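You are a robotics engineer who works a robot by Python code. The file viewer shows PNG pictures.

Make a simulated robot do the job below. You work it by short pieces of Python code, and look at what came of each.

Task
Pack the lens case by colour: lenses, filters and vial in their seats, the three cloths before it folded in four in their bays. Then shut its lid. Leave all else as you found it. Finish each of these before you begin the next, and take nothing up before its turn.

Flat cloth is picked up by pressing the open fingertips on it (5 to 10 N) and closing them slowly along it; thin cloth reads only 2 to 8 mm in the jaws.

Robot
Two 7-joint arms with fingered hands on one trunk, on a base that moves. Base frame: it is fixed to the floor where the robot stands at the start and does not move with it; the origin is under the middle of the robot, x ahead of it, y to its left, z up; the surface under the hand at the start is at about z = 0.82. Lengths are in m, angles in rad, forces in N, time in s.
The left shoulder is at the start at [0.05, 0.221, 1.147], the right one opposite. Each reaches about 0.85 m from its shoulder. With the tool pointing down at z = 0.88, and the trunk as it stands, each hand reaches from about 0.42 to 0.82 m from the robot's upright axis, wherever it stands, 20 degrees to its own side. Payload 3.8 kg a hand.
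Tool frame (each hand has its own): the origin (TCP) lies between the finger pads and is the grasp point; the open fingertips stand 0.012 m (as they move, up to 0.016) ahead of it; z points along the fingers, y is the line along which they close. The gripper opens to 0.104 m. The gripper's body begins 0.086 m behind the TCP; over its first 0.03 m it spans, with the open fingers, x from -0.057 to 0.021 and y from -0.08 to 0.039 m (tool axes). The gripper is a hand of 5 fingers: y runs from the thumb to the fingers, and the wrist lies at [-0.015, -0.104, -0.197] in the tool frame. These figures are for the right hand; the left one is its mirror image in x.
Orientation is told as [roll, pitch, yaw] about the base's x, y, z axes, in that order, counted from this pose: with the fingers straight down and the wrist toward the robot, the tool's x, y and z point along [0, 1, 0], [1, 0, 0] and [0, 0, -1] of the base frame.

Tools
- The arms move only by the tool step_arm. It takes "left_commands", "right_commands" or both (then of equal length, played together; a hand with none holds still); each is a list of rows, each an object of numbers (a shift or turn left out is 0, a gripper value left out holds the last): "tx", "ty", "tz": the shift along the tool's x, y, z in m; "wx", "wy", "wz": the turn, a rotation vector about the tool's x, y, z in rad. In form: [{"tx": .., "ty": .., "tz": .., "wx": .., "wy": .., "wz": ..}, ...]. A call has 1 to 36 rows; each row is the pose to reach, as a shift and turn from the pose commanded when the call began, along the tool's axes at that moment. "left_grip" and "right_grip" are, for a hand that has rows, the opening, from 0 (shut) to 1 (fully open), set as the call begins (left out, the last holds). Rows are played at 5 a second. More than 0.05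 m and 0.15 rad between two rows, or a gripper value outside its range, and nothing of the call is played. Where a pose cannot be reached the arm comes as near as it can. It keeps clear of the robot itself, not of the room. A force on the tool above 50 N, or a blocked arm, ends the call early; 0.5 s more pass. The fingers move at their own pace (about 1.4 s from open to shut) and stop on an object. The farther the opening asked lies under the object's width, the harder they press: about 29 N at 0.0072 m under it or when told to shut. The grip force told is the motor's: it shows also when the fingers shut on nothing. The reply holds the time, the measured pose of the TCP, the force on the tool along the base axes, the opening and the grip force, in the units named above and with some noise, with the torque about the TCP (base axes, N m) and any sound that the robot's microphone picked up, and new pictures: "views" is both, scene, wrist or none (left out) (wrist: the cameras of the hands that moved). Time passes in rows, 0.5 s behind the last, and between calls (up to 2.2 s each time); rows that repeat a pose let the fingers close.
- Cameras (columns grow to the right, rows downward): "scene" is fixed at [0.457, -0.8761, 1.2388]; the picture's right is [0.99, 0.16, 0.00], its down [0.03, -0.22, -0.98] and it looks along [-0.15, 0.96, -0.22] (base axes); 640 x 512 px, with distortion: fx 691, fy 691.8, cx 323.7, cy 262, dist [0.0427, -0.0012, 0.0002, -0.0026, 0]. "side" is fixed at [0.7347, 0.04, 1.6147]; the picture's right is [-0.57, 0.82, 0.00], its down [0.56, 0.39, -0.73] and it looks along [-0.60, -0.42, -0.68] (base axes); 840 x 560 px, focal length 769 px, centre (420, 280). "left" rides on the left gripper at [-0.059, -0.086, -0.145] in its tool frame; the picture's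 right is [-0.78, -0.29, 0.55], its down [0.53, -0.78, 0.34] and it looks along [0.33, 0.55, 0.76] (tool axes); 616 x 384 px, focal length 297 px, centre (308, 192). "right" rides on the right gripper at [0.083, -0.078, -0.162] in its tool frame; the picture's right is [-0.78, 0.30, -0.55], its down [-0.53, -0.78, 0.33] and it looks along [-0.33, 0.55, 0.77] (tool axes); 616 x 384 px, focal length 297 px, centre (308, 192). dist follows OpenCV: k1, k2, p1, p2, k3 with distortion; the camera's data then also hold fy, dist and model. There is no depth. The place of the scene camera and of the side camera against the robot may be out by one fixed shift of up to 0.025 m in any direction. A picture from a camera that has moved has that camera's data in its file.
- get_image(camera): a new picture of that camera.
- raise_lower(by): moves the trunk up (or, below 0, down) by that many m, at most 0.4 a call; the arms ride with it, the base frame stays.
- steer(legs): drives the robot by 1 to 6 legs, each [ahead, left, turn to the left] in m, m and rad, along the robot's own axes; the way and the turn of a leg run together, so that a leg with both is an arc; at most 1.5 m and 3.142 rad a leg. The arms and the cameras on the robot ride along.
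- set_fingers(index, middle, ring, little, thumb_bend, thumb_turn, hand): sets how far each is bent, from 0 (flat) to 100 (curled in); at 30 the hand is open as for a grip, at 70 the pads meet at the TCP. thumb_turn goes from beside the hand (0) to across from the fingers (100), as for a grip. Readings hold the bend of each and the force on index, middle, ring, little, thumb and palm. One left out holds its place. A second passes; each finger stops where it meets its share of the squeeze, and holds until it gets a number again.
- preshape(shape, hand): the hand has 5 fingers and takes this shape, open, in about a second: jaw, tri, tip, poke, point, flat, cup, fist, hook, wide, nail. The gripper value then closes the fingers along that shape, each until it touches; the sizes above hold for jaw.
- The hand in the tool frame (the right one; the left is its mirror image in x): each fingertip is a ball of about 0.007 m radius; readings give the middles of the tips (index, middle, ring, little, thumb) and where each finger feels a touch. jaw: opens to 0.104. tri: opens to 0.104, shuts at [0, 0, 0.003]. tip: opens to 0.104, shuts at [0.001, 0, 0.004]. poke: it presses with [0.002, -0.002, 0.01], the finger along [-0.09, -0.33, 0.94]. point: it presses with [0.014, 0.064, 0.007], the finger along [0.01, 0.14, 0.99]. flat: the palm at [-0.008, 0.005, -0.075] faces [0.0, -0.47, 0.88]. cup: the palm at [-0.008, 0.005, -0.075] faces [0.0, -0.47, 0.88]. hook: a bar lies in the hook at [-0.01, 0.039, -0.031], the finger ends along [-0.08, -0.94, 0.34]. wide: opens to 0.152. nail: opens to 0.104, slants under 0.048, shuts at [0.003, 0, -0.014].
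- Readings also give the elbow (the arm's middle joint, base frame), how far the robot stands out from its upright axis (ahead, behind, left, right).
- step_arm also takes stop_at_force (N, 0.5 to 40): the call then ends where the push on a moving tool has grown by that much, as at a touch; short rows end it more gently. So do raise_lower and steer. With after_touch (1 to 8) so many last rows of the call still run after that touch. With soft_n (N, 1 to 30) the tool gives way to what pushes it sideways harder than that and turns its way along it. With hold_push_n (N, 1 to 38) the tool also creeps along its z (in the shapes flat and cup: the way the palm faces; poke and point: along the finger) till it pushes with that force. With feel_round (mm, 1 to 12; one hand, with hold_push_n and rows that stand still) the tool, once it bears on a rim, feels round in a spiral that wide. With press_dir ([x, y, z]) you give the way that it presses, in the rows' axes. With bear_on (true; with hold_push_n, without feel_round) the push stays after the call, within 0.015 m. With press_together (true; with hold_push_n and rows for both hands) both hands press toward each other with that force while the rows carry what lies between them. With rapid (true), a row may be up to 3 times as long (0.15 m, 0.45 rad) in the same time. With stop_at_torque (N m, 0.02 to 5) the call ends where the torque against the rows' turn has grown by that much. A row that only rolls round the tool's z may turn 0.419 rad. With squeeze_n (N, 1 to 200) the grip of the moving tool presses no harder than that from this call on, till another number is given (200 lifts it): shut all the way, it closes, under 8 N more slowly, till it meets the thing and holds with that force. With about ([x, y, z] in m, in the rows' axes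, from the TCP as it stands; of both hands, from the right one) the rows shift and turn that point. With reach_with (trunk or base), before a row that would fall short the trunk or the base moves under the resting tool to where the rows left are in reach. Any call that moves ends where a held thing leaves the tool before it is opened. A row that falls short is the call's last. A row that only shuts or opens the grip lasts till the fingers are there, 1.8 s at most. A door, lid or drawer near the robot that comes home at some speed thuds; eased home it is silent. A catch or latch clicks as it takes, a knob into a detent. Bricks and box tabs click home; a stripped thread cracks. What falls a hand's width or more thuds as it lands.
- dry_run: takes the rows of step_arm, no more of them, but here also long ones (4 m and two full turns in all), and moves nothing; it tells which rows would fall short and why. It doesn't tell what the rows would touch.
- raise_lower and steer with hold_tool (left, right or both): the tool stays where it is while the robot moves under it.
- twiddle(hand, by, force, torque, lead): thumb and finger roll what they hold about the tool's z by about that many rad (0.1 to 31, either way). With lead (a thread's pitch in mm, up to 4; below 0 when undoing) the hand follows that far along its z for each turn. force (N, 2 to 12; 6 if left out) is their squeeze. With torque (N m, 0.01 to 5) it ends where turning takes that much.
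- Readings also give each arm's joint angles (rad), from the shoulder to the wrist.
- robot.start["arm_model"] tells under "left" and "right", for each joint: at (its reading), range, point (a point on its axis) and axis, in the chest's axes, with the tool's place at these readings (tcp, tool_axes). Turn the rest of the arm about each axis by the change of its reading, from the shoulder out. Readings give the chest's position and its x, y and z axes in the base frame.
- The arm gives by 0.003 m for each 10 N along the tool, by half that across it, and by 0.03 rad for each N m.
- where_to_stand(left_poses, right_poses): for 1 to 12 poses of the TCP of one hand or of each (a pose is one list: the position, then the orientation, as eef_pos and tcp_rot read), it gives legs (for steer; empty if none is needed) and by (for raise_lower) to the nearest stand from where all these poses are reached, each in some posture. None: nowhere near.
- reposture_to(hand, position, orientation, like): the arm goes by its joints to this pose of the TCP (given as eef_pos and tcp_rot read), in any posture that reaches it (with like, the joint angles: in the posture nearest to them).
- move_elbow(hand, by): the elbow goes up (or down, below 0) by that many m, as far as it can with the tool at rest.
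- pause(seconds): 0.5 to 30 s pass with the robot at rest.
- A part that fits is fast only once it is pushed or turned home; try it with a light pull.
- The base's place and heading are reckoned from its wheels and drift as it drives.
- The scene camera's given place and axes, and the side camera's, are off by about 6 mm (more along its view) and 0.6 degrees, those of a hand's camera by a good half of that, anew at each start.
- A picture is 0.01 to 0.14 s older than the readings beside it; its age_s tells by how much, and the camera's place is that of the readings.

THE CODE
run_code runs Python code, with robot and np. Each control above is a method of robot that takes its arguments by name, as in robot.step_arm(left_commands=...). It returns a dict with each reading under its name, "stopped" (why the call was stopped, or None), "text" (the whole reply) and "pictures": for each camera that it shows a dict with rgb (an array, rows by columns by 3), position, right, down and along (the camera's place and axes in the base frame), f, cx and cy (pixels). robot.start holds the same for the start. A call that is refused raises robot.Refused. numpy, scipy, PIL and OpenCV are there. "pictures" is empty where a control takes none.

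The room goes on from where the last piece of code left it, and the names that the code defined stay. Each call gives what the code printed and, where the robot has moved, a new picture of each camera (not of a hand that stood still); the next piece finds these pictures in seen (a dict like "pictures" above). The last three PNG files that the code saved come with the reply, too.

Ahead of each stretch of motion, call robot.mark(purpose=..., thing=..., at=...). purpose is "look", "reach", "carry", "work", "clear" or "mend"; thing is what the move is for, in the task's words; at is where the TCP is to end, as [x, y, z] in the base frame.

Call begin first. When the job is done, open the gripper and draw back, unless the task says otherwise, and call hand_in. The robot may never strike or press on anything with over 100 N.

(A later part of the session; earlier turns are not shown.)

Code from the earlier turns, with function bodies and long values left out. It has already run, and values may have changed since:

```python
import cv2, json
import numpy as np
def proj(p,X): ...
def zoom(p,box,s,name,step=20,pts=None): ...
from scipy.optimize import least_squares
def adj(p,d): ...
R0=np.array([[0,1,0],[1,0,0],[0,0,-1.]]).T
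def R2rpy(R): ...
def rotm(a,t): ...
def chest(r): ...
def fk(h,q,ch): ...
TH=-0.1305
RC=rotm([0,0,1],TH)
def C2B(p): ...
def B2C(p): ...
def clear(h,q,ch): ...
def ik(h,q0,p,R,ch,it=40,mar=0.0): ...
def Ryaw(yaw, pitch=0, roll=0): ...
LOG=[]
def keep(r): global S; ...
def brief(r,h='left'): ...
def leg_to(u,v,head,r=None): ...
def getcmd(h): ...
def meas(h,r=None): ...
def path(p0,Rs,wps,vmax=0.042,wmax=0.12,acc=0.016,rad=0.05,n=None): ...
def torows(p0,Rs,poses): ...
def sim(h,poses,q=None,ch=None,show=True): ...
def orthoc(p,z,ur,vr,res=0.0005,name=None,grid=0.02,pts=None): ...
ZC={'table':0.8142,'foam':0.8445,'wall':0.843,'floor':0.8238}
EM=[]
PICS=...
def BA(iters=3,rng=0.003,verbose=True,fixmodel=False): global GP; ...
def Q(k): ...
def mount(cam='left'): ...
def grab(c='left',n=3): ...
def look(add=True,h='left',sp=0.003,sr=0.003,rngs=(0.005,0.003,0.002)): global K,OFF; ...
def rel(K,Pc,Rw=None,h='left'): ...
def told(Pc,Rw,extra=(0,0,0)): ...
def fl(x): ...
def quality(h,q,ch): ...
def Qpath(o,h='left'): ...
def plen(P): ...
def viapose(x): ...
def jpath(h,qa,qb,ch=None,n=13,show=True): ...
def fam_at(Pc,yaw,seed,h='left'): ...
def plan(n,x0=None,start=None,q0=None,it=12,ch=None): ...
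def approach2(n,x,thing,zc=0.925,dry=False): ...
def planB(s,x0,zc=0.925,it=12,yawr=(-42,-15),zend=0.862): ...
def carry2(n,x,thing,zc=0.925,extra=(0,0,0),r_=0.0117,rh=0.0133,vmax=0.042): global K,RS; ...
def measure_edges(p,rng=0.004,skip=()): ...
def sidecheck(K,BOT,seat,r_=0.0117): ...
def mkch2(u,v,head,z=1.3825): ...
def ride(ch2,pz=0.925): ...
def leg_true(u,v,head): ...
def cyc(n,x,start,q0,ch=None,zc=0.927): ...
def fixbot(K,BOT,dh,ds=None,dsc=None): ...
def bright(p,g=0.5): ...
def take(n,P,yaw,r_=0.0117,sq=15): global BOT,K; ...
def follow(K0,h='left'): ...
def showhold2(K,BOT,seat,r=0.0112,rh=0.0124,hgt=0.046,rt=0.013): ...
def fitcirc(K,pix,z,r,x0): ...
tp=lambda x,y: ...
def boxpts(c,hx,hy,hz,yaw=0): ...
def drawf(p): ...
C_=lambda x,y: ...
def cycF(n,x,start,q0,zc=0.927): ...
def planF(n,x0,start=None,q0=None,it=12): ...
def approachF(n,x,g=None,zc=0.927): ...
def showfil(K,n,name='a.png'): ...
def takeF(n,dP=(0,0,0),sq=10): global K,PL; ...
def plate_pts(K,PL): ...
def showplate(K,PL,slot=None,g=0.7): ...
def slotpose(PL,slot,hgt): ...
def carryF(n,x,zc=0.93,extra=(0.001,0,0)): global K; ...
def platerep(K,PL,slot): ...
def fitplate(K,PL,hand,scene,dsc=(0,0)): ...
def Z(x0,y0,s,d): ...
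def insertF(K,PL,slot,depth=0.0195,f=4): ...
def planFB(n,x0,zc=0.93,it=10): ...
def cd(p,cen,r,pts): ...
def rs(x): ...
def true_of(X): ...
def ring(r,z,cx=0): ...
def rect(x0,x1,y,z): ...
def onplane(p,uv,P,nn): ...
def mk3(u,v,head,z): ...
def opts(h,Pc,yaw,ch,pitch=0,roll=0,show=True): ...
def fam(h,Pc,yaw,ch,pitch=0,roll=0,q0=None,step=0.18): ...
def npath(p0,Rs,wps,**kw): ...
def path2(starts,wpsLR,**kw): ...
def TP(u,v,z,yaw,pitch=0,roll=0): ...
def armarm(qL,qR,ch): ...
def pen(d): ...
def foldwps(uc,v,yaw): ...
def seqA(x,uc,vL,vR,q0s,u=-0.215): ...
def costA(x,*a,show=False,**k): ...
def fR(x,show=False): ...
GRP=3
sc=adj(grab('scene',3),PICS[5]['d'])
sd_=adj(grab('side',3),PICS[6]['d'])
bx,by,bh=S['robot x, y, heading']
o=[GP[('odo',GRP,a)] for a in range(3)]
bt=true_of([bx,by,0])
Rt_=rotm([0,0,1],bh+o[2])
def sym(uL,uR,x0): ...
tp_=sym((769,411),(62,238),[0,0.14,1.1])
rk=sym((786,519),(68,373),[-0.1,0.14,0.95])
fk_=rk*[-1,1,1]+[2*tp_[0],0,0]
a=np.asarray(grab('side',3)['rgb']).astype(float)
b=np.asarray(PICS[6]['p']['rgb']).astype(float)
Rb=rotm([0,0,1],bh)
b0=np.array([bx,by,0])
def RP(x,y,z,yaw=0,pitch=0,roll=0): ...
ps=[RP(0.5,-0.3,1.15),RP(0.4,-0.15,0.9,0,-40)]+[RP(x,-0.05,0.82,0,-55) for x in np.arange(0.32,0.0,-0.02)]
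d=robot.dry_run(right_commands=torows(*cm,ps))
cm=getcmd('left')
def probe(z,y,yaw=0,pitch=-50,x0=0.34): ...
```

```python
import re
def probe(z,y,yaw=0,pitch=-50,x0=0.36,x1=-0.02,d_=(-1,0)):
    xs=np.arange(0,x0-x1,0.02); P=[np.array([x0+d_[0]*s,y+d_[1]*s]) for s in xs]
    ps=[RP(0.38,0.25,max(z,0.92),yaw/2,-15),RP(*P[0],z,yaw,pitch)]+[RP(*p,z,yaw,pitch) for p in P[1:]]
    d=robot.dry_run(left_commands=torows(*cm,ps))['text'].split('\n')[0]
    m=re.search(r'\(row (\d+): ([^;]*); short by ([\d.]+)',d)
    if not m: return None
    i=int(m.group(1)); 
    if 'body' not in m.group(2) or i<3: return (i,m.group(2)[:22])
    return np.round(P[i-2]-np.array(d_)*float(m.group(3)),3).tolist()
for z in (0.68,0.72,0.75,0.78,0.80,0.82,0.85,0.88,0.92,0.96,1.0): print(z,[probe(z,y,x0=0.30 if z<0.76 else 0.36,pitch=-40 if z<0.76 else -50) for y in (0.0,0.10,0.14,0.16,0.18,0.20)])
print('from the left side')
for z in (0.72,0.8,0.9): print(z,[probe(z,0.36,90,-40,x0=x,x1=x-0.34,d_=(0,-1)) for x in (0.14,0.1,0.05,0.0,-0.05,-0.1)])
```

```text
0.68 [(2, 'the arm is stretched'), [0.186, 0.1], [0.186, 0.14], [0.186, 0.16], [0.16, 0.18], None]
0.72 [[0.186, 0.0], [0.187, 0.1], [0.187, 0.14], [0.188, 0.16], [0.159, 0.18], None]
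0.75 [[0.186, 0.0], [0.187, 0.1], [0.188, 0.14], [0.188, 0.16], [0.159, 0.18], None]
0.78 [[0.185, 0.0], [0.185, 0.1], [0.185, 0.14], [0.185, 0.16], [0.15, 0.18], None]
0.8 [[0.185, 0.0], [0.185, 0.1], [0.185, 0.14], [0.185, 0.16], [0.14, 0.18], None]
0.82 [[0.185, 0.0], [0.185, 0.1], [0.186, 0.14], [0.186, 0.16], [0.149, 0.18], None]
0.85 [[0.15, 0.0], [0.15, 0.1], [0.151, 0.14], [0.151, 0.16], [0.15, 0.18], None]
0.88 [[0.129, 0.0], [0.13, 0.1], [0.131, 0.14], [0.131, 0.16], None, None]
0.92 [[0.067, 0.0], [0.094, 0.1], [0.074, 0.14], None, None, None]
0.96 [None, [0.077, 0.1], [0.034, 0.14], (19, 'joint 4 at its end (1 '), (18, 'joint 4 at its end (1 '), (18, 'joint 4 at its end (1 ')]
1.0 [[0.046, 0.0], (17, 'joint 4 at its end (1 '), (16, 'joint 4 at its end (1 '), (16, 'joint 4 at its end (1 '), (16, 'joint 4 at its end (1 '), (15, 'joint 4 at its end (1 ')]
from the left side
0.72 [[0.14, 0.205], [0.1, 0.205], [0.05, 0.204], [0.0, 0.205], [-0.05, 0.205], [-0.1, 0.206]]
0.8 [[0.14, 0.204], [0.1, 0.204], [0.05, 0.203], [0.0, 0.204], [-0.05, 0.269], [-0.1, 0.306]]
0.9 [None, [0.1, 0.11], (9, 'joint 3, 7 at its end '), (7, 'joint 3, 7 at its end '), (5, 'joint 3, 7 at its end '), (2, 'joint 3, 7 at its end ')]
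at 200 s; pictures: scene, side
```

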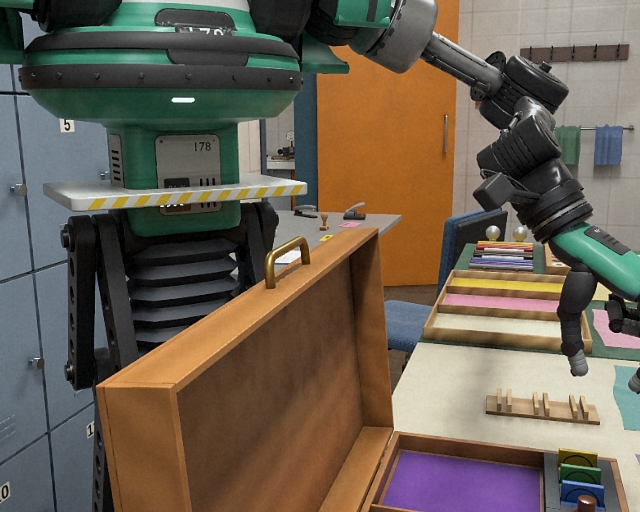

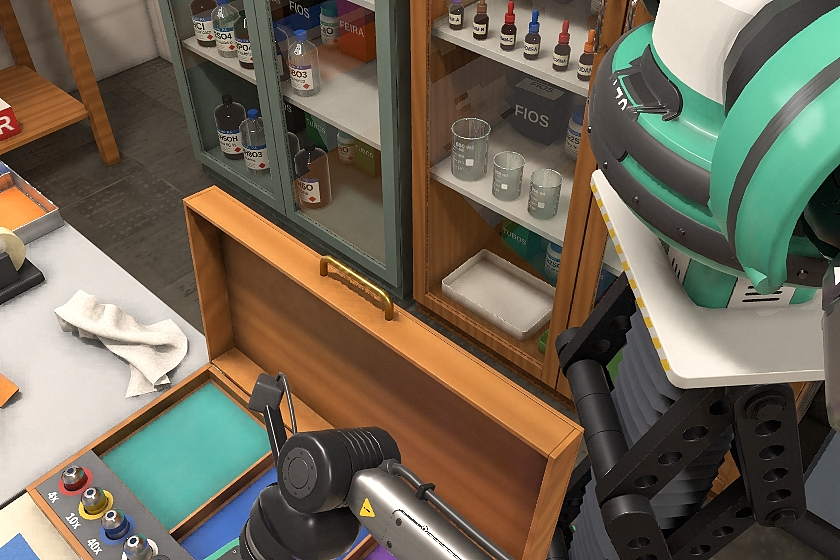

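```python
def legs_true(wps):
    o=[GP[('odo',GRP,a)] for a in range(3)]; r={'robot x, y, heading':S['robot x, y, heading']}; out=[]
    for u,v,hd in wps:
        hd=np.radians(hd); t=B2C(told([u,v,0],R0)[0]); out.append(leg_to(t[0],t[1],hd-o[2],r)); b=C2B([t[0],t[1],0]); r={'robot x, y, heading':[b[0],b[1],TH+hd-o[2]]}
    return out
def hullcheck(legs):
    x,y,th=S['robot x, y, heading']; o=[GP[('odo',GRP,a)] for a in range(3)]; worst=[9,9]; prof=[]
    for a,l,w in legs:
        for i in range(40):
            d=rotm([0,0,1],th+w/80)@np.array([a,l,0])/40; x+=d[0]; y+=d[1]; th+=w/40
            Rz=rotm([0,0,1],o[2]); c=np.array([0.1,-0.1,0]); P=B2C(c+Rz@(np.array([x,y,0])-c)+[o[0],o[1],0]); h=th+o[2]-TH
            cl=-0.042-(P[0]+0.155*np.cos(h)+0.165*abs(np.sin(h))); prof.append(cl)
            V=[P[:2]+0.2*np.array([np.cos(h+b),np.sin(h+b)]) for b in np.radians([60,-60,180])]
            for L in ([0.008,-0.47],[0.008,-0.537],[0.008,0.385],[0.008,0.47]):
                L=np.array(L); dd=min(np.linalg.norm(L-(A+np.clip((L-A)@(B-A)/((B-A)@(B-A)),0,1)*(B-A))) for A,B in((V[0],V[1]),(V[1],V[2]),(V[2],V[0])))
                worst[1]=min(worst[1],dd-0.13-0.026)
    print('table clr',np.round(prof[::8],3),'min %.3f'%min(prof),'legs %.3f'%worst[1],'end',np.round(P[:2],3),round(np.degrees(h),1)); return min(prof)
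def newgrp():
    global GRP
    g0=GRP; GRP+=1
    for a in range(3): GP[('odo',GRP,a)]=GP[('odo',g0,a)]
legs=legs_true([(-0.269,-0.055,-16),(-0.224,-0.07,0)]); print(legs); hullcheck(legs)
robot.mark(purpose='reach',thing='purple cloth',at=fl(told([0.414,0.055,0.83],R0)[0]))
r=keep(robot.steer(legs=legs)); print(r['stopped'],'leant' in r['text'],r['robot x, y, heading'],np.round(B2C(np.array(r['robot x, y, heading'][:2]+[0])),3),r['chest position']); brief(r,'left'); brief(r,'right')
if r['stopped'] is None:
    r=keep(robot.raise_lower(by=-0.085)); print(r['stopped'],'leant' in r['text'],r['chest position']); brief(r,'left'); brief(r,'right')
newgrp(); K=look(sp=0.006,rngs=(0.008,0.004,0.002)); KR=look(h='right',sp=0.006,rngs=(0.008,0.004,0.002))
```

```text
[[0.009550860837988754, -0.027353620211536693, 0.46933735780847774], [0.04680158159722817, -0.00861921019109873, 0.2792526803190928]]
table clr [-0.003  0.001  0.007  0.015  0.024  0.032  0.03   0.029  0.028  0.027] min -0.003 legs 0.106 end [-0.224 -0.07 ] 0.0
None False [0.1712, -0.1032, -0.114] [-0.227 -0.071  0.   ] [0.1475, -0.0969, 1.3826]
t 203.3 stop None | uvz [0.1996 0.1986 0.9971] rot [0.002, 0.0, 0.265] F [0.0, -0.3, 0.0] w 0.0367 g 0.0
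   q [0.485, 1.091, -0.962, 2.086, 0.351, -1.288, 1.401] elbow [-0.13   0.403  1.252] lid clr 0.169(27) chest [0.1475, -0.0969, 1.3826]
t 203.3 stop None | uvz [ 0.1709 -0.4827  1.4218] rot [0.008, -0.002, -0.113] F [0.7, 0.5, 0.1] w 0.1036 g 0.2
   q [0.442, 1.716, 0.185, 1.855, 1.71, -1.506, 0.311] elbow [-0.199 -0.577  1.438] lid clr 0.195(0) chest [0.1475, -0.0969, 1.3826]
None False [0.153, -0.0979, 1.2976]
t 204.9 stop None | uvz [0.1994 0.1985 0.9138] rot [0.002, -0.002, 0.264] F [0.1, -0.2, -0.1] w 0.0367 g 0.1
   q [0.15, 0.908, -0.539, 2.112, 0.239, -1.363, 1.169] elbow [-0.162  0.375  1.11 ] lid clr 0.150(27) chest [0.153, -0.0979, 1.2976]
t 204.9 stop None | uvz [ 0.1695 -0.4833  1.3374] rot [0.008, -0.002, -0.113] F [0.5, 0.4, 0.0] w 0.1036 g 0.0
   q [0.513, 1.663, 0.183, 1.869, 1.676, -1.566, 0.316] elbow [-0.189 -0.579  1.339] lid clr 0.123(0) chest [0.153, -0.0979, 1.2976]
pnp n 33 med res 0.18 px d [ 0.8 -4.   1.3 -9.4 -4.4  5. ] sd [0.7 1.8 0.9 4.3 2.2 3. ]
true tcp [0.2029 0.1966 0.91  ] true-told [ 3.6 -1.9 -3.8] tool z in case [ 6.0e-04 -6.2e-03 -1.0e+00]
pnp n 241 med res 0.09 px d [ -1.9  -1.   -5.6  -3.8  -5.7 -13.8] sd [1.  1.2 0.8 1.8 1.7 0.6]
true tcp [ 0.165  -0.4861  1.3362] true-told [-4.5 -2.7 -1.2] tool z in case [ 0.0033  0.0084 -1.    ]
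at 205 s; pictures: scene, right, left, side
```

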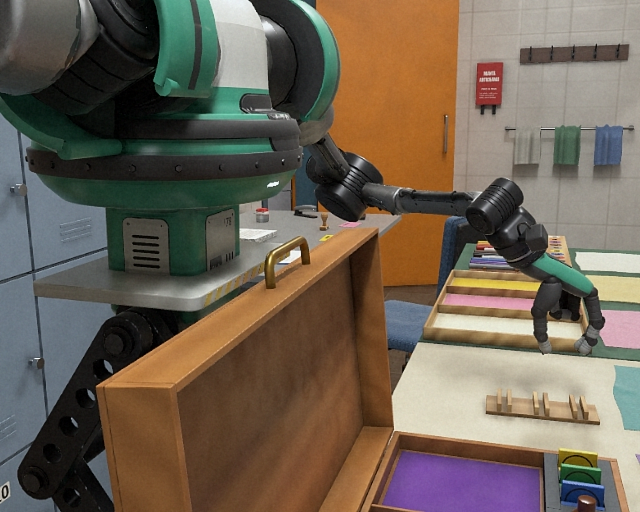

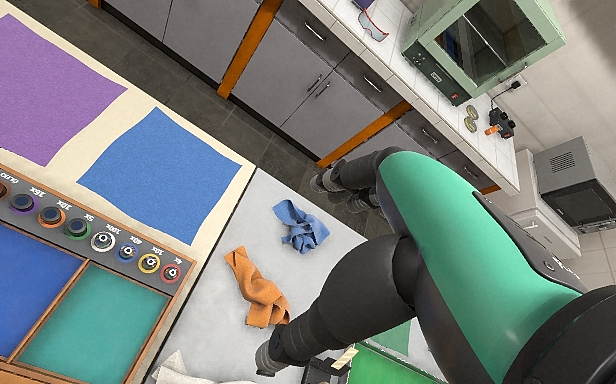

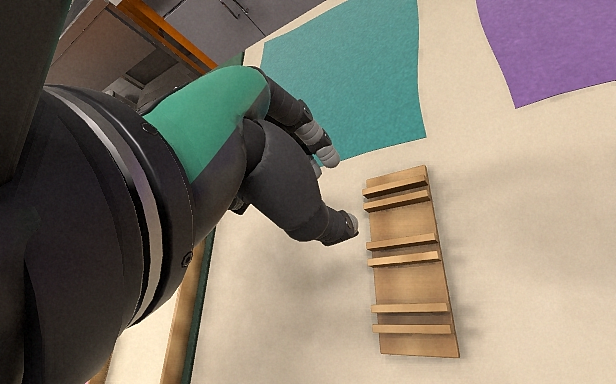

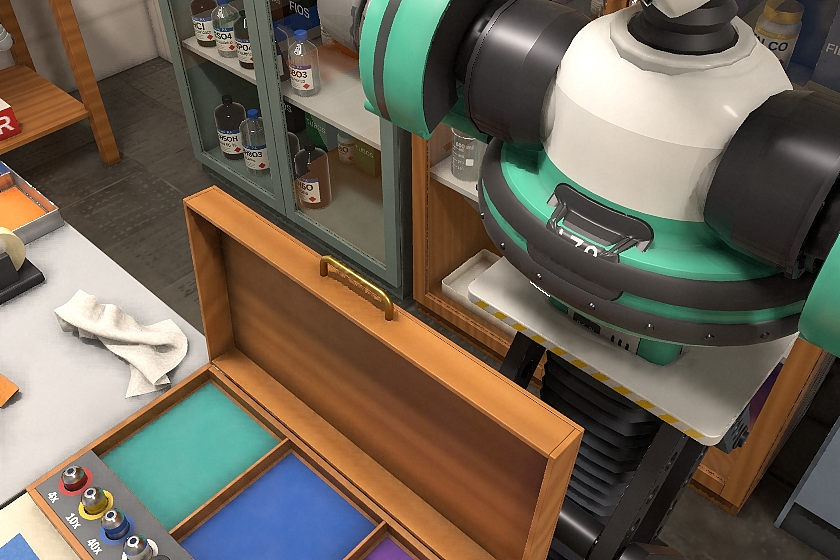

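```python
BA(2,0.002,False); ZT=ZC['table']-0.0003; ZF=ZC['foam']; print(ZC,[round(GP[('odo',GRP,a)],4) for a in range(3)],np.round(mount('left')*1e3,1),np.round(mount('right')*1e3,1))
CL={}
for nm in('purplec','teal','bluec'):
    P=np.array([e['uv'] for e in EM if e['name']==nm]); Nn=np.array([e['n'] for e in EM if e['name']==nm]); c=(P.max(0)+P.min(0))/2
    sides={}
    for k,ax,sg in(('far',0,1),('near',0,-1),('left',1,1),('right',1,-1)):
        m=(np.abs(Nn[:,ax])>0.8)&((P[:,ax]-c[ax])*sg>0.09); Pm=P[m]; Pm=Pm[np.argsort(Pm[:,1-ax])]; sides[k]=Pm
        print(nm,k,np.round(Pm[::2]*1e3).astype(int).tolist())
    CL[nm]=sides
orthoc(Q(KR),ZT,(0.24,0.6),(-0.52,0.12),0.0006,'a.png',0.02,np.array([e['uv'] for e in EM if e['name'] in('purplec','bluec')]))
```

```text
{'table': np.float64(0.8189027950310385), 'foam': np.float64(0.8487652302084272), 'wall': np.float64(0.8477654630376754), 'floor': np.float64(0.8284987517574516)} [np.float64(0.0003), np.float64(0.0015), np.float64(-0.0085)] [ -0.4  -1.5  -4.5  -2.   -2.8 -14.7] [-2.7 -1.6  4.8  0.1  7.3  1.8]
purplec far [[538, -147], [534, -119], [533, -91], [534, -63], [533, -35], [533, -7], [531, 21], [534, 49]]
purplec near [[290, -155], [289, -127], [286, -99], [282, -71], [280, -43], [282, -15], [285, 13], [287, 41]]
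purplec left [[310, 78], [338, 80], [366, 83], [394, 85], [422, 84], [450, 82], [478, 79], [506, 78]]
purplec right [[308, -170], [336, -166], [364, -166], [392, -167], [420, -168], [448, -169], [476, -168], [504, -167]]
teal far [[528, 157], [526, 185], [528, 213], [530, 241], [532, 269], [533, 297], [533, 325], [538, 353]]
teal near [[281, 169], [282, 197], [280, 225], [279, 253], [280, 281], [284, 310]]
teal left [[315, 352], [342, 356], [368, 360], [393, 367], [418, 376], [457, 386], [485, 383], [513, 381]]
teal right [[310, 148], [338, 148], [366, 146], [394, 142], [422, 139], [450, 138], [478, 137], [505, 135]]
bluec far [[535, -462], [533, -435], [533, -407], [536, -379], [536, -351], [536, -323], [537, -296], [540, -267]]
bluec near [[286, -462], [287, -434], [285, -406], [283, -378], [282, -350], [285, -322], [290, -294], [293, -266]]
bluec left [[316, -227], [344, -226], [372, -224], [400, -224], [428, -226], [457, -230], [484, -234], [512, -236]]
bluec right [[301, -474], [329, -472], [357, -473], [385, -475], [413, -478], [441, -480], [469, -480], [497, -481]]
at 205 s; pictures: a.png
```

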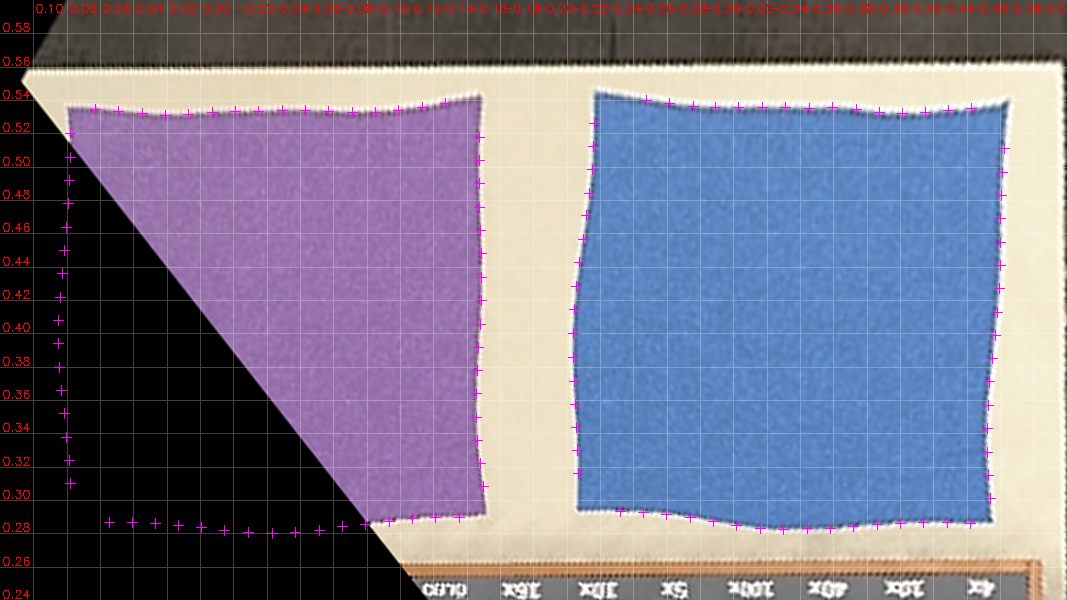

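```python
def TT(u,v,z,yaw,pitch=0,roll=0,extra=(0,0,0)): return told([u,v,z],Ryaw(*np.radians([yaw,pitch,roll])),extra)
ch=chest(S); qR0=np.array(S['right_joint angles']); qL0=np.array(S['left_joint angles'])
def jshow(h,q0,q1,ch,n=10):
    for s in np.linspace(0,1,n+1):
        q=q0+(q1-q0)*s; p,R,pts,_=fk(h,q,ch); print('%.1f'%s,np.round(B2C(p),2),'z',np.round(RC.T@R[:,2],2),'elbow',np.round(B2C(pts[3]),2),'clr %.3f(%d)'%clear(h,q,ch))
YL,YR=-18,18
qp,e=ik('right',[1.3,0.25,-2.0,0.9,1.15,-0.42,0.75],*TT(0.412,-0.143,0.83,YR),ch); print(np.round(qp,2),clear('right',qp,ch))
HR=TT(0.40,-0.155,0.95,YR)
qh=sim('right',[TT(0.412,-0.143,z,YR) for z in (0.85,0.87,0.89,0.91)]+[HR],q=qp,ch=ch,show=False)[-1][3]; print('hover',np.round(qh,2))
jshow('right',qR0,qh,ch)
def fw(uc,v,yaw): return [TT(uc+0.012,v,0.90,yaw),TT(uc+0.06,v,0.965,yaw),TT(uc+0.03,v,0.925,yaw,3),TT(uc-0.07,v,0.836,yaw,8)]
A=path(*HR,[TT(0.412,-0.143,0.90,YR),TT(0.412,-0.143,0.83,YR)]); o=sim('right',A+path(*A[-1],fw(0.412,-0.143,YR),rad=0.03),q=qh); print({k:round(float(v),2) for k,v in Qpath(o,'right').items()}); qRp=o[len(A)-1][3]
A=path(*meas('left'),[TT(0.36,0.09,0.91,-8),TT(0.41,0.059,0.89,YL),TT(0.41,0.059,0.83,YL)]); o=sim('left',A+path(*A[-1],fw(0.41,0.059,YL),rad=0.03)); print({k:round(float(v),2) for k,v in Qpath(o).items()}); qLp=o[len(A)-1][3]
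print('arm-arm',armarm(qLp,qRp,ch),np.round(qLp,2),np.round(qRp,2))
for h in('left','right'):
    p=grab(h,1); pt,Rt=meas(h); print(h,'cam in tool',np.round((np.array(p['position'])-pt)@Rt,3))
```

```text
[ 1.28  0.22 -1.99  0.78  1.27 -0.42  0.62] (np.float64(0.060204372265252014), 11)
hover [ 1.56  0.46 -1.99  1.24  1.21 -0.62  0.78]
0.0 [ 0.17 -0.48  1.34] z [ 0.    0.01 -1.  ] elbow [-0.19 -0.58  1.34] clr 0.123(0)
0.1 [ 0.21 -0.48  1.29] z [-0.01  0.17 -0.99] elbow [-0.17 -0.58  1.31] clr 0.123(0)
0.2 [ 0.25 -0.47  1.23] z [-0.02  0.29 -0.96] elbow [-0.15 -0.58  1.28] clr 0.123(0)
0.3 [ 0.28 -0.43  1.18] z [-0.05  0.37 -0.93] elbow [-0.12 -0.57  1.25] clr 0.102(11)
0.4 [ 0.32 -0.39  1.13] z [-0.08  0.42 -0.9 ] elbow [-0.08 -0.55  1.24] clr 0.074(11)
0.5 [ 0.34 -0.33  1.09] z [-0.12  0.43 -0.9 ] elbow [-0.05 -0.53  1.23] clr 0.057(11)
0.6 [ 0.36 -0.28  1.05] z [-0.14  0.4  -0.91] elbow [-0.02 -0.51  1.22] clr 0.050(11)
0.7 [ 0.37 -0.23  1.01] z [-0.15  0.34 -0.93] elbow [ 0.01 -0.48  1.23] clr 0.058(11)
0.8 [ 0.37 -0.19  0.98] z [-0.14  0.25 -0.96] elbow [ 0.03 -0.45  1.24] clr 0.076(11)
0.9 [ 0.38 -0.16  0.96] z [-0.09  0.13 -0.99] elbow [ 0.06 -0.42  1.26] clr 0.100(11)
1.0 [ 0.4  -0.15  0.95] z [ 0. -0. -1.] elbow [ 0.07 -0.39  1.28] clr 0.115(2)
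sim: n 16 min clr 0.054 (sph 11) row 15 max err 0.0000 q end [ 1.29  0.51 -1.99  1.37  0.38 -0.54  1.44] elbow end [ 0.051 -0.403  1.205]
{'clr': 1.21, 'q6': 0.94, 'lim': 1.98, 'elb': 2.1, 'dq': 0.96, 'err': 1.49}
sim: n 20 min clr 0.142 (sph 12) row 9 max err 0.0000 q end [ 0.53  0.5  -0.82  1.4   0.41 -0.72  0.41] elbow end [-0.064  0.277  1.073]
{'clr': 3.16, 'q6': 1.6, 'lim': 2.62, 'elb': 2.32, 'dq': 1.32, 'err': 1.49}
arm-arm 0.014835042747608006 [ 0.82  0.25 -0.84  0.85  0.66 -0.74  0.11] [ 1.28  0.22 -1.99  0.78  1.28 -0.42  0.62]
left cam in tool [-0.055 -0.107 -0.154]
right cam in tool [ 0.083 -0.077 -0.167]
at 205 s; pictures: none, as the robot has not moved
```

```python
HH=('left','right')
def go2(wL,wR,grips=(None,None),dry=False,minclr=0.025,hold=0,vmax=0.042,wmax=0.12,acc=0.016,rad=0.05,**kw):
    cms=[getcmd(h) for h in HH]; Ps=path2(cms,(wL,wR),vmax=vmax,wmax=wmax,acc=acc,rad=rad); a={}; os_=[]
    for h,c_,P_,g in zip(HH,cms,Ps,grips):
        o=sim(h,P_,show=False); os_.append(o); a[h+'_commands']=torows(*c_,P_+[P_[-1]]*hold)
        if dry: print(h,{k:round(float(v),2) for k,v in Qpath(o,h).items()},'rows',len(P_),np.round(o[-1][3],2))
    aa=min(armarm(x[3],y[3],chest(S)) for x,y in zip(*os_)); dr=robot.dry_run(**a)['text']
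    if dry: print('arm-arm %.3f'%aa,[l for l in dr.split('\n') if 'fingertips' not in l]); return os_
    if 'fall short' in dr: raise RuntimeError(dr)
    if min(k[0] for o in os_ for k in o)<minclr or aa<0.008: raise RuntimeError('clearance %.3f %.3f'%(min(k[0] for o in os_ for k in o),aa))
    for h,g in zip(HH,grips):
        if g is not None: a[h+'_grip']=float(g)
    r=keep(robot.step_arm(**a,**kw)); brief(r,'left'); brief(r,'right'); return r
OL=(-18,1,-4); OR=(18,1,4)
HR=TT(0.40,-0.155,0.95,*OR); qh=ik('right',qh,*HR,ch)[0]
robot.mark(purpose='reach',thing='purple cloth',at=fl(TT(0.412,-0.143,0.83,*OR)[0]))
print(R2rpy(HR[1]),R2rpy(meas('right')[1]),S['right_tcp_rot'])
r=keep(robot.reposture_to(hand='right',position=fl(HR[0]),orientation=[float(a) for a in R2rpy(HR[1])],like=[float(a) for a in qh])); brief(r,'right'); print(np.round(qh,2))
wL=[TT(0.36,0.09,0.915,-8,0,-2),TT(0.408,0.06,0.89,*OL),TT(0.41,0.059,0.862,*OL)]; wR=[TT(0.41,-0.145,0.90,*OR),TT(0.412,-0.143,0.862,*OR)]
go2(wL,wR,dry=True)
r=go2(wL,wR,grips=(0.38,0.38))
KL=look(h='left'); KR=look(h='right')
```

```text
[ 0.06981317 -0.01745329  0.19220095] [ 0.008 -0.002 -0.113] [0.008, -0.002, -0.113]
t 208.4 stop None | uvz [ 0.3999 -0.1504  0.9494] rot [0.07, -0.018, 0.191] F [0.5, 0.2, 0.1] w 0.1036 g 0.0
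   q [1.489, 0.508, -1.878, 1.251, 1.21, -0.602, 0.719] elbow [ 0.065 -0.403  1.261] lid clr 0.110(11) chest [0.1536, -0.0979, 1.2983]
[ 1.54  0.49 -1.96  1.25  1.26 -0.56  0.73]
left {'clr': 3.39, 'q6': 1.77, 'lim': 2.64, 'elb': 2.72, 'dq': 1.23, 'err': 1.5} rows 9 [ 0.81  0.32 -0.81  0.97  0.74 -0.8   0.1 ]
right {'clr': 1.54, 'q6': 1.01, 'lim': 2.7, 'elb': 2.57, 'dq': 6.09, 'err': 1.49} rows 9 [ 1.31  0.32 -1.89  0.92  1.26 -0.45  0.6 ]
arm-arm 0.040 ['every row is in reach']
t 210.6 stop None | uvz [0.4087 0.0627 0.8619] rot [-0.066, -0.014, -0.44] F [-0.1, -0.3, 0.1] w 0.0381 g 0.0
   q [0.803, 0.305, -0.775, 0.97, 0.719, -0.817, 0.084] elbow [0.006 0.224 1.109] lid clr 0.157(12) chest [0.1537, -0.098, 1.2968]
t 210.6 stop None | uvz [ 0.4125 -0.1384  0.8618] rot [0.073, -0.019, 0.19] F [0.3, 0.2, 0.1] w 0.0381 g 0.0
   q [1.316, 0.328, -1.897, 0.929, 1.264, -0.45, 0.611] elbow [ 0.07  -0.353  1.209] lid clr 0.070(11) chest [0.1537, -0.098, 1.2968]
pnp n 38 med res 0.09 px d [-2.5 -6.2  5.9 -3.5  0.4 -3.3] sd [0.6 0.9 0.5 2.9 2.3 1.8]
true tcp [0.4092 0.0562 0.8635] true-told [ 0.5 -6.5  1.6] tool z in case [-0.0098 -0.0638 -0.9979]
pnp n 28 med res 0.08 px d [  4.   -6.1  -6.    3.   -4.2 -26.6] sd [1.2 1.6 0.7 4.9 2.7 3.7]
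true tcp [ 0.4133 -0.1475  0.8597] true-told [ 0.8 -9.1 -2.1] tool z in case [-0.0048  0.0819 -0.9966]
at 211 s; pictures: scene, right, left, side
```

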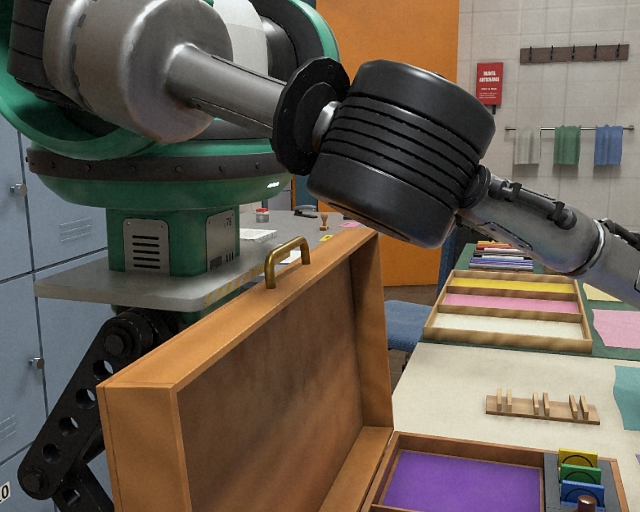

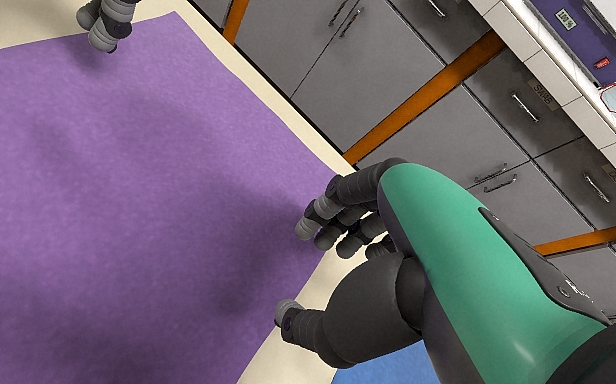

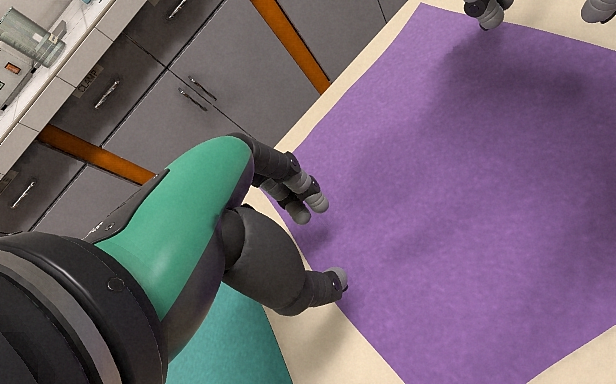

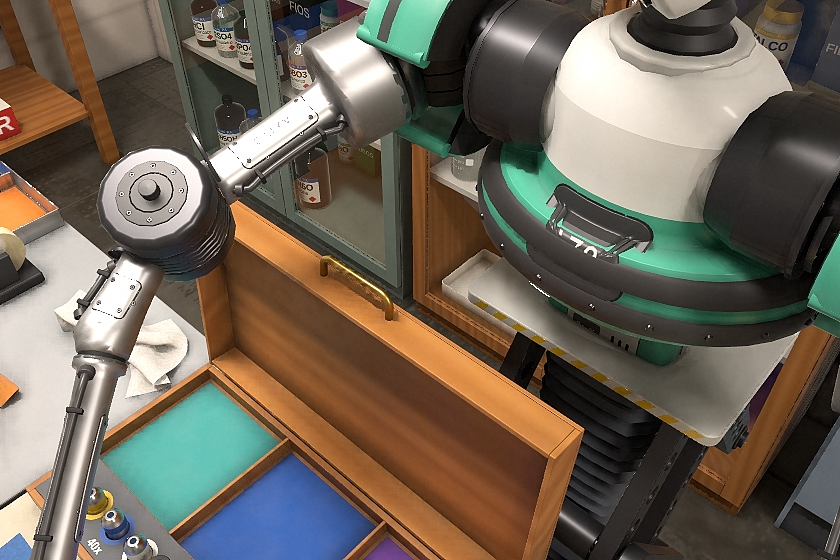

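```python
def Rd(o): return Ryaw(*np.radians(o))
def relp(K,Pc,o,h): return rel(K,np.array(Pc,float),Rd(o),h)
def tips(K,h,r=None):
    pt,Rt=K['tool']; return B2C(pt+np.array((r or S)[h+'_fingertips'])@Rt.T)
def both(n=1,grips=(None,None),**kw):
    a={h+'_commands':[{'tx':0.0}]*n for h in HH}
    for h,g in zip(HH,grips):
        if g is not None: a[h+'_grip']=float(g)
    r=keep(robot.step_arm(**a,**kw))
    for h in HH: brief(r,h); print('   tips',r[h+'_fingertips'],'ff',r[h+'_finger forces'])
    return r
PLf=[0.410,0.058,0.8345]; PRt=[0.412,-0.144,0.8345]
robot.mark(purpose='reach',thing='purple cloth',at=fl(relp(KL,PLf,OL,'left')[0]))
go2([relp(KL,PLf,OL,'left')],[relp(KR,PRt,OR,'right')],acc=0.008)
r=both(5,hold_push_n=7)
print([l for l in r['text'].split('\n') if 'touch' in l or 'push' in l or 'mean' in l])
KL0,KR0=KL,KR; KL=follow(KL0,'left'); KR=follow(KR0,'right'); print(np.round(tips(KL,'left'),4),np.round(tips(KR,'right'),4))
```

```text
t 211.9 stop None | uvz [0.4099 0.0644 0.8329] rot [-0.073, -0.019, -0.429] F [0.3, -0.4, -0.1] w 0.0381 g 0.2
   q [0.798, 0.262, -0.771, 0.853, 0.737, -0.73, 0.035] elbow [0.008 0.212 1.106] lid clr 0.144(12) chest [0.1539, -0.0981, 1.2968]
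t 211.9 stop None | uvz [ 0.4115 -0.1354  0.8353] rot [0.064, -0.016, 0.206] F [0.3, 0.0, -0.1] w 0.0385 g 0.0
   q [1.251, 0.269, -1.881, 0.819, 1.302, -0.415, 0.522] elbow [ 0.068 -0.336  1.191] lid clr 0.055(11) chest [0.1539, -0.0981, 1.2968]
t 213.2 stop None | uvz [0.4095 0.0633 0.8296] rot [-0.072, -0.021, -0.431] F [0.3, 0.9, 6.4] w 0.0388 g 0.0
   q [0.803, 0.25, -0.771, 0.826, 0.74, -0.716, 0.019] elbow [0.008 0.208 1.107] lid clr 0.141(12) chest [0.1518, -0.0977, 1.2968]
   tips [[-0.008, 0.0273, 0.0036], [0.0085, 0.0257, 0.0041], [0.0251, -0.0067, -0.0555], [0.0366, -0.0075, -0.0623], [0.0009, -0.0285, 0.0026]] ff [0.0, 0.1, 0.0, 0.1, 0.1, 0.0]
t 213.2 stop None | uvz [ 0.4107 -0.1338  0.8307] rot [0.063, -0.015, 0.206] F [-0.6, 0.2, 5.6] w 0.0399 g 0.1
   q [1.234, 0.25, -1.869, 0.778, 1.323, -0.41, 0.485] elbow [ 0.066 -0.33   1.186] lid clr 0.050(11) chest [0.1518, -0.0977, 1.2968]
   tips [[0.0066, 0.0258, 0.0038], [-0.011, 0.0256, 0.0039], [-0.0264, 0.0282, 0.0002], [-0.0429, 0.0288, -0.0117], [0.0002, -0.0281, 0.003]] ff [0.1, 0.0, 0.0, 0.0, 0.1, 0.0]
['left_mean force: [0.13, 0.28, 4.16]', 'right_mean force: [-0.08, -0.14, 4.04]']
[[0.4334 0.0404 0.8287]
 [0.4371 0.0565 0.827 ]
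 [0.4117 0.0866 0.8847]
 [0.4146 0.0982 0.8907]
 [0.3832 0.0663 0.828 ]] [[ 0.4343 -0.1283  0.8257]
 [ 0.4395 -0.145   0.8244]
 [ 0.4468 -0.1591  0.827 ]
 [ 0.4525 -0.1754  0.8378]
 [ 0.385  -0.1511  0.8252]]
at 213 s; pictures: scene, right, left, side
```

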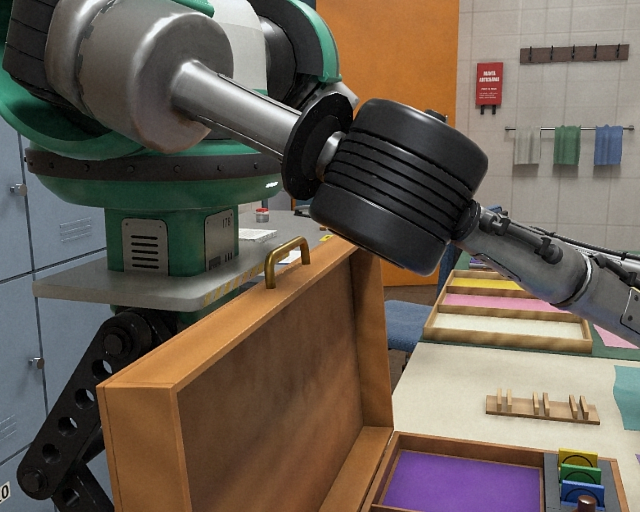

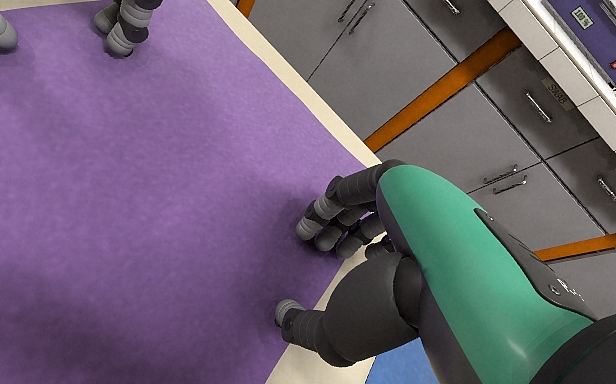

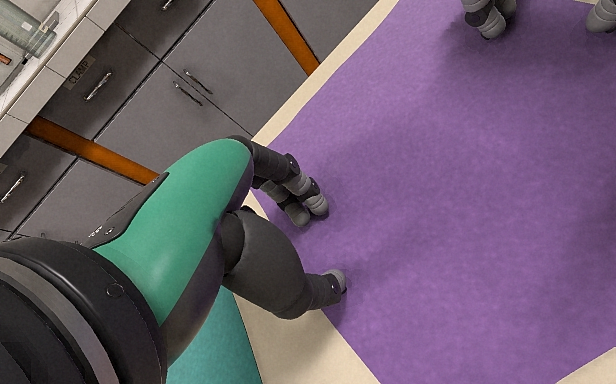

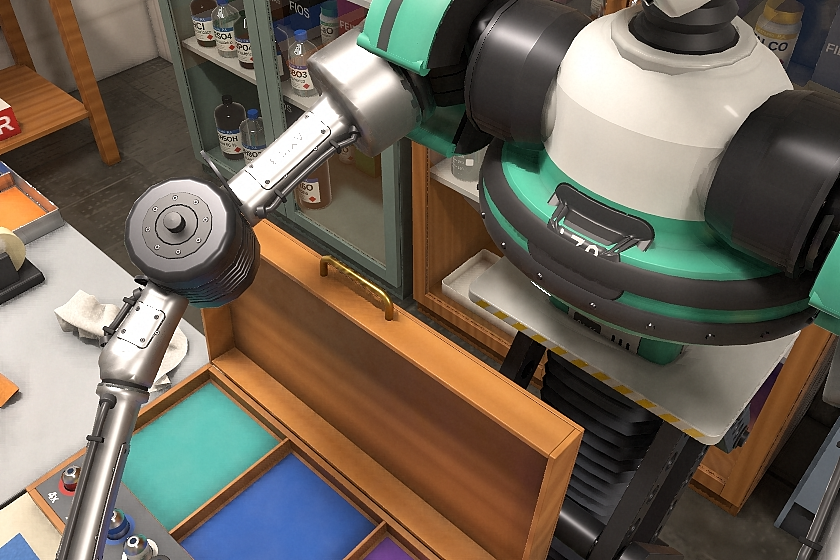

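```python
robot.mark(purpose='work',thing='purple cloth',at=fl(meas('left')[0]))
r=both(7,grips=(0,0),hold_push_n=7,squeeze_n=7)
print([l for l in r['text'].split('\n') if 'touch' in l or 'push' in l or 'mean' in l])
def show2(box=(200,100,460,340),s=4,g=0.8):
    zoom(bright(grab('left'),g),box,s,'a.png',20); zoom(bright(grab('right'),g),(616-box[2],box[1],616-box[0],box[3]),s,'b.png',20)
show2()
```

```text
t 215.1 stop None | uvz [0.4101 0.0615 0.8305] rot [-0.073, -0.026, -0.431] F [0.2, -1.3, 8.2] w 0.0 g 3.5
   q [0.803, 0.246, -0.771, 0.824, 0.74, -0.71, 0.019] elbow [0.01  0.207 1.107] lid clr 0.140(12) chest [0.1514, -0.0978, 1.2969]
   tips [[-0.0097, -0.0005, 0.0034], [0.0083, 0.0033, 0.0048], [0.0251, -0.0067, -0.0555], [0.0366, -0.0075, -0.0623], [0.0003, -0.0101, 0.0042]] ff [0.0, 2.1, 0.1, 0.0, 0.0, 0.0]
t 215.1 stop None | uvz [ 0.4109 -0.1328  0.8315] rot [0.065, -0.021, 0.208] F [-0.1, 1.6, 8.8] w 0.0 g 2.2
   q [1.234, 0.251, -1.869, 0.784, 1.314, -0.405, 0.492] elbow [ 0.066 -0.331  1.186] lid clr 0.050(11) chest [0.1514, -0.0978, 1.2969]
   tips [[0.0056, 0.003, 0.0038], [-0.0117, 0.0029, 0.0048], [-0.028, 0.0004, 0.0004], [-0.0423, 0.0038, -0.0122], [0.0007, -0.0112, 0.0036]] ff [0.0, 0.1, 0.1, 0.0, 0.0, 0.0]
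['left_mean force: [-0.42, -0.57, 6.68]', 'left_touch: [-, [0.012, 0.0019, 0.0133], -, -, -]', 'right_mean force: [-0.62, 0.54, 7.08]']
at 215 s; pictures: scene, right, left, side, a.png, b.png
```

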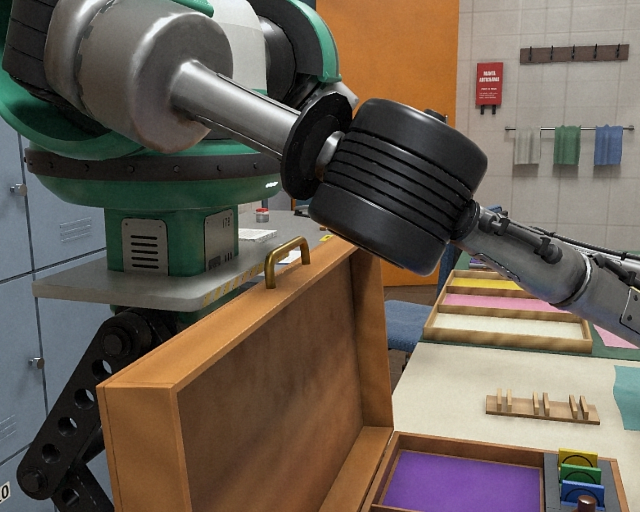

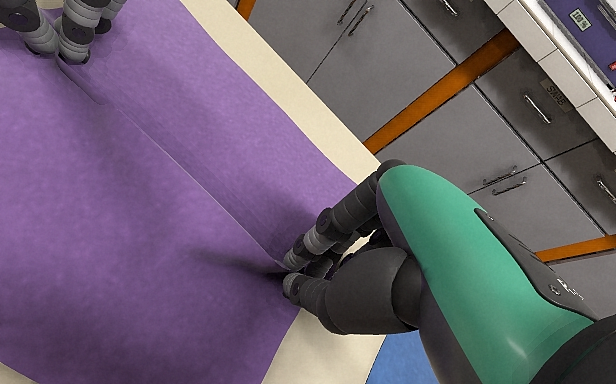

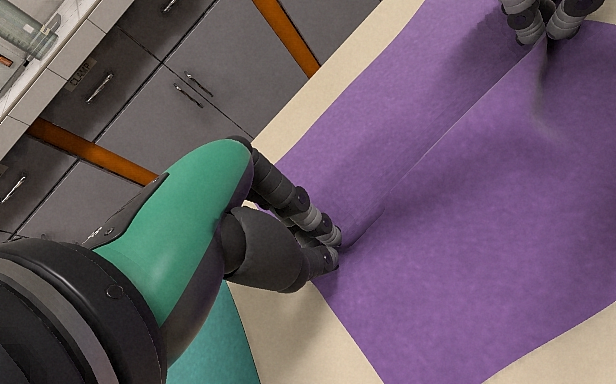

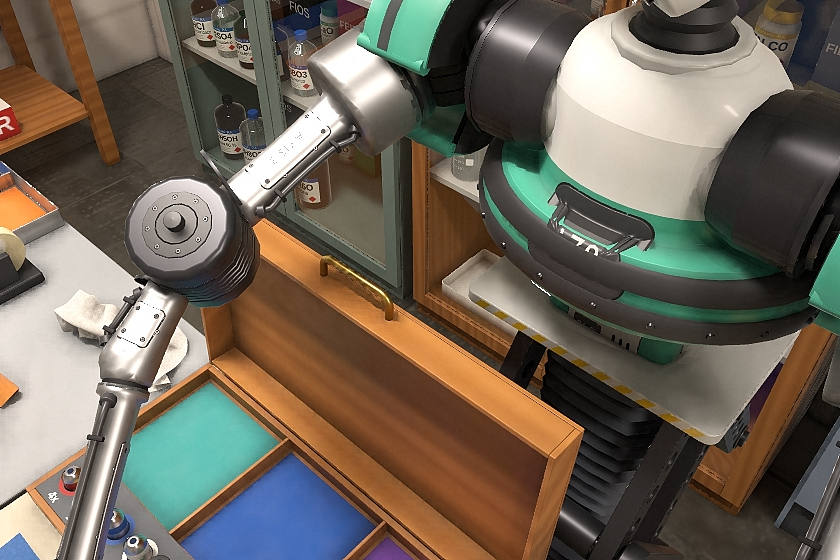

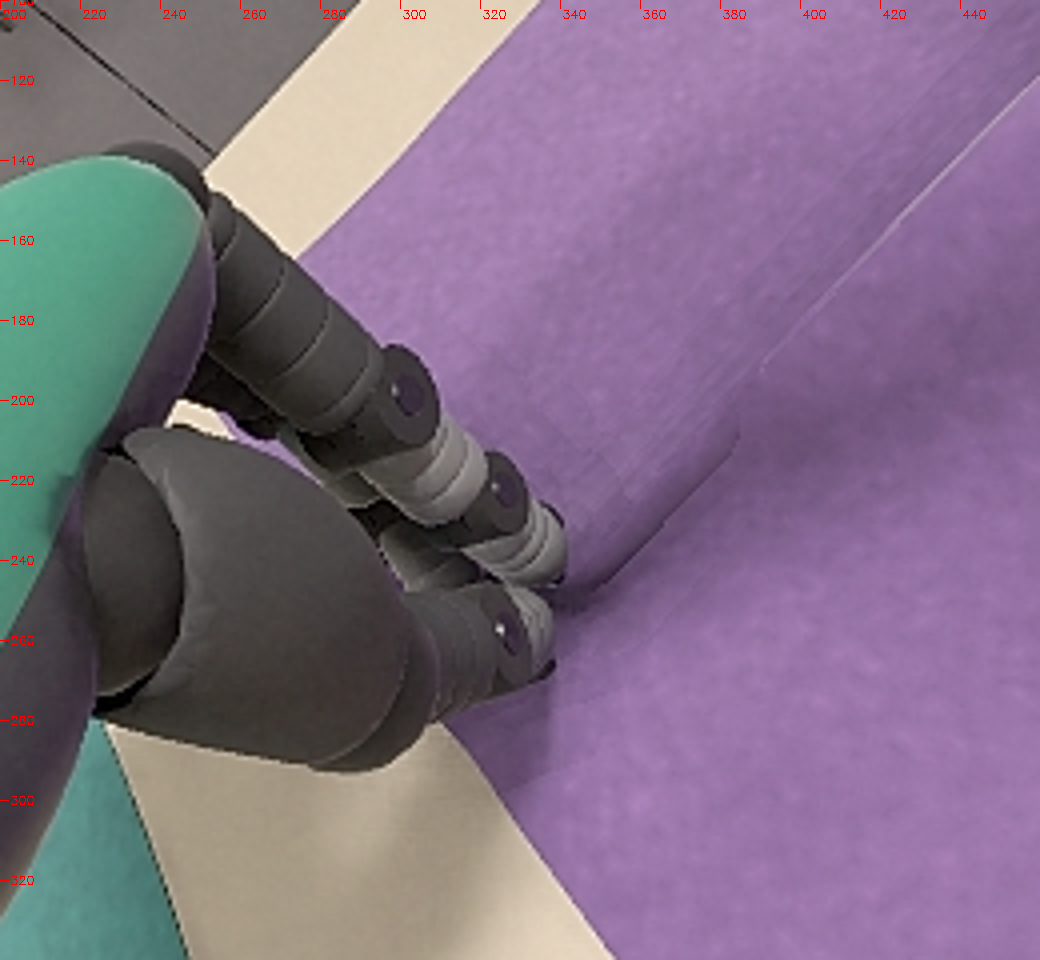

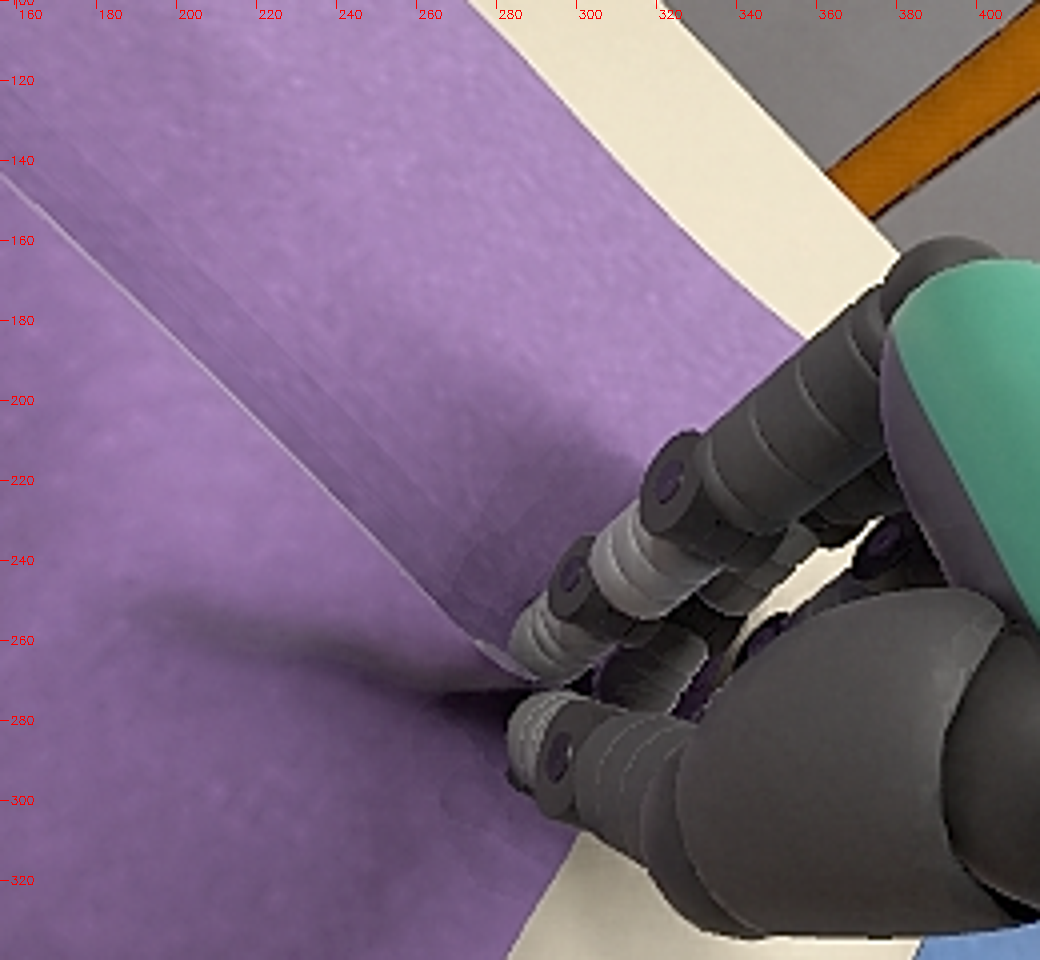

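```python
KL=follow(KL0,'left'); KR=follow(KR0,'right')
pL=B2C(KL['tool'][0]); pR=B2C(KR['tool'][0]); print(pL,pR)
robot.mark(purpose='work',thing='purple cloth',at=fl(relp(KL,[0.34,0.058,0.836],OL,'left')[0]))
r=go2([relp(KL,[0.412,0.057,0.865],OL,'left')],[relp(KR,[0.414,-0.143,0.865],OR,'right')],grips=(0,0),acc=0.004,squeeze_n=20)
for h in HH: print(r[h+'_fingertips'],r[h+'_finger forces'],r[h+'_touch'] if h+'_touch' in r else None)
show2()
```

```text
[0.41058097 0.05488043 0.83210533] [ 0.41195845 -0.14177444  0.82943456]
t 216.9 stop None | uvz [0.4119 0.063  0.8636] rot [-0.073, -0.019, -0.428] F [1.1, -3.8, 0.0] w 0.0 g 20.1
   q [0.805, 0.297, -0.759, 0.958, 0.712, -0.813, 0.086] elbow [0.008 0.222 1.109] lid clr 0.154(12) chest [0.1537, -0.0982, 1.2969]
t 216.9 stop None | uvz [ 0.4131 -0.1336  0.8672] rot [0.065, -0.016, 0.206] F [0.4, 3.0, 0.0] w 0.0 g 19.8
   q [1.309, 0.325, -1.861, 0.93, 1.251, -0.476, 0.581] elbow [ 0.071 -0.351  1.208] lid clr 0.069(11) chest [0.1537, -0.0982, 1.2969]
[[-0.0091, 0.001, 0.0043], [0.0089, 0.0011, 0.0034], [0.0245, -0.0047, -0.0662], [0.0375, -0.0055, -0.0703], [0.0001, -0.0068, 0.0021]] [0.0, 0.0, 0.0, 0.1, 0.1, 0.1] None
[[0.0062, 0.0038, 0.0045], [-0.0121, 0.0028, 0.0035], [-0.0263, -0.0002, 0.0007], [-0.0422, 0.0014, -0.0115], [0.0001, -0.0092, 0.0034]] [0.0, 0.0, 0.0, 0.0, 0.1, 0.0] None
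at 217 s; pictures: scene, right, left, side, a.png, b.png
```

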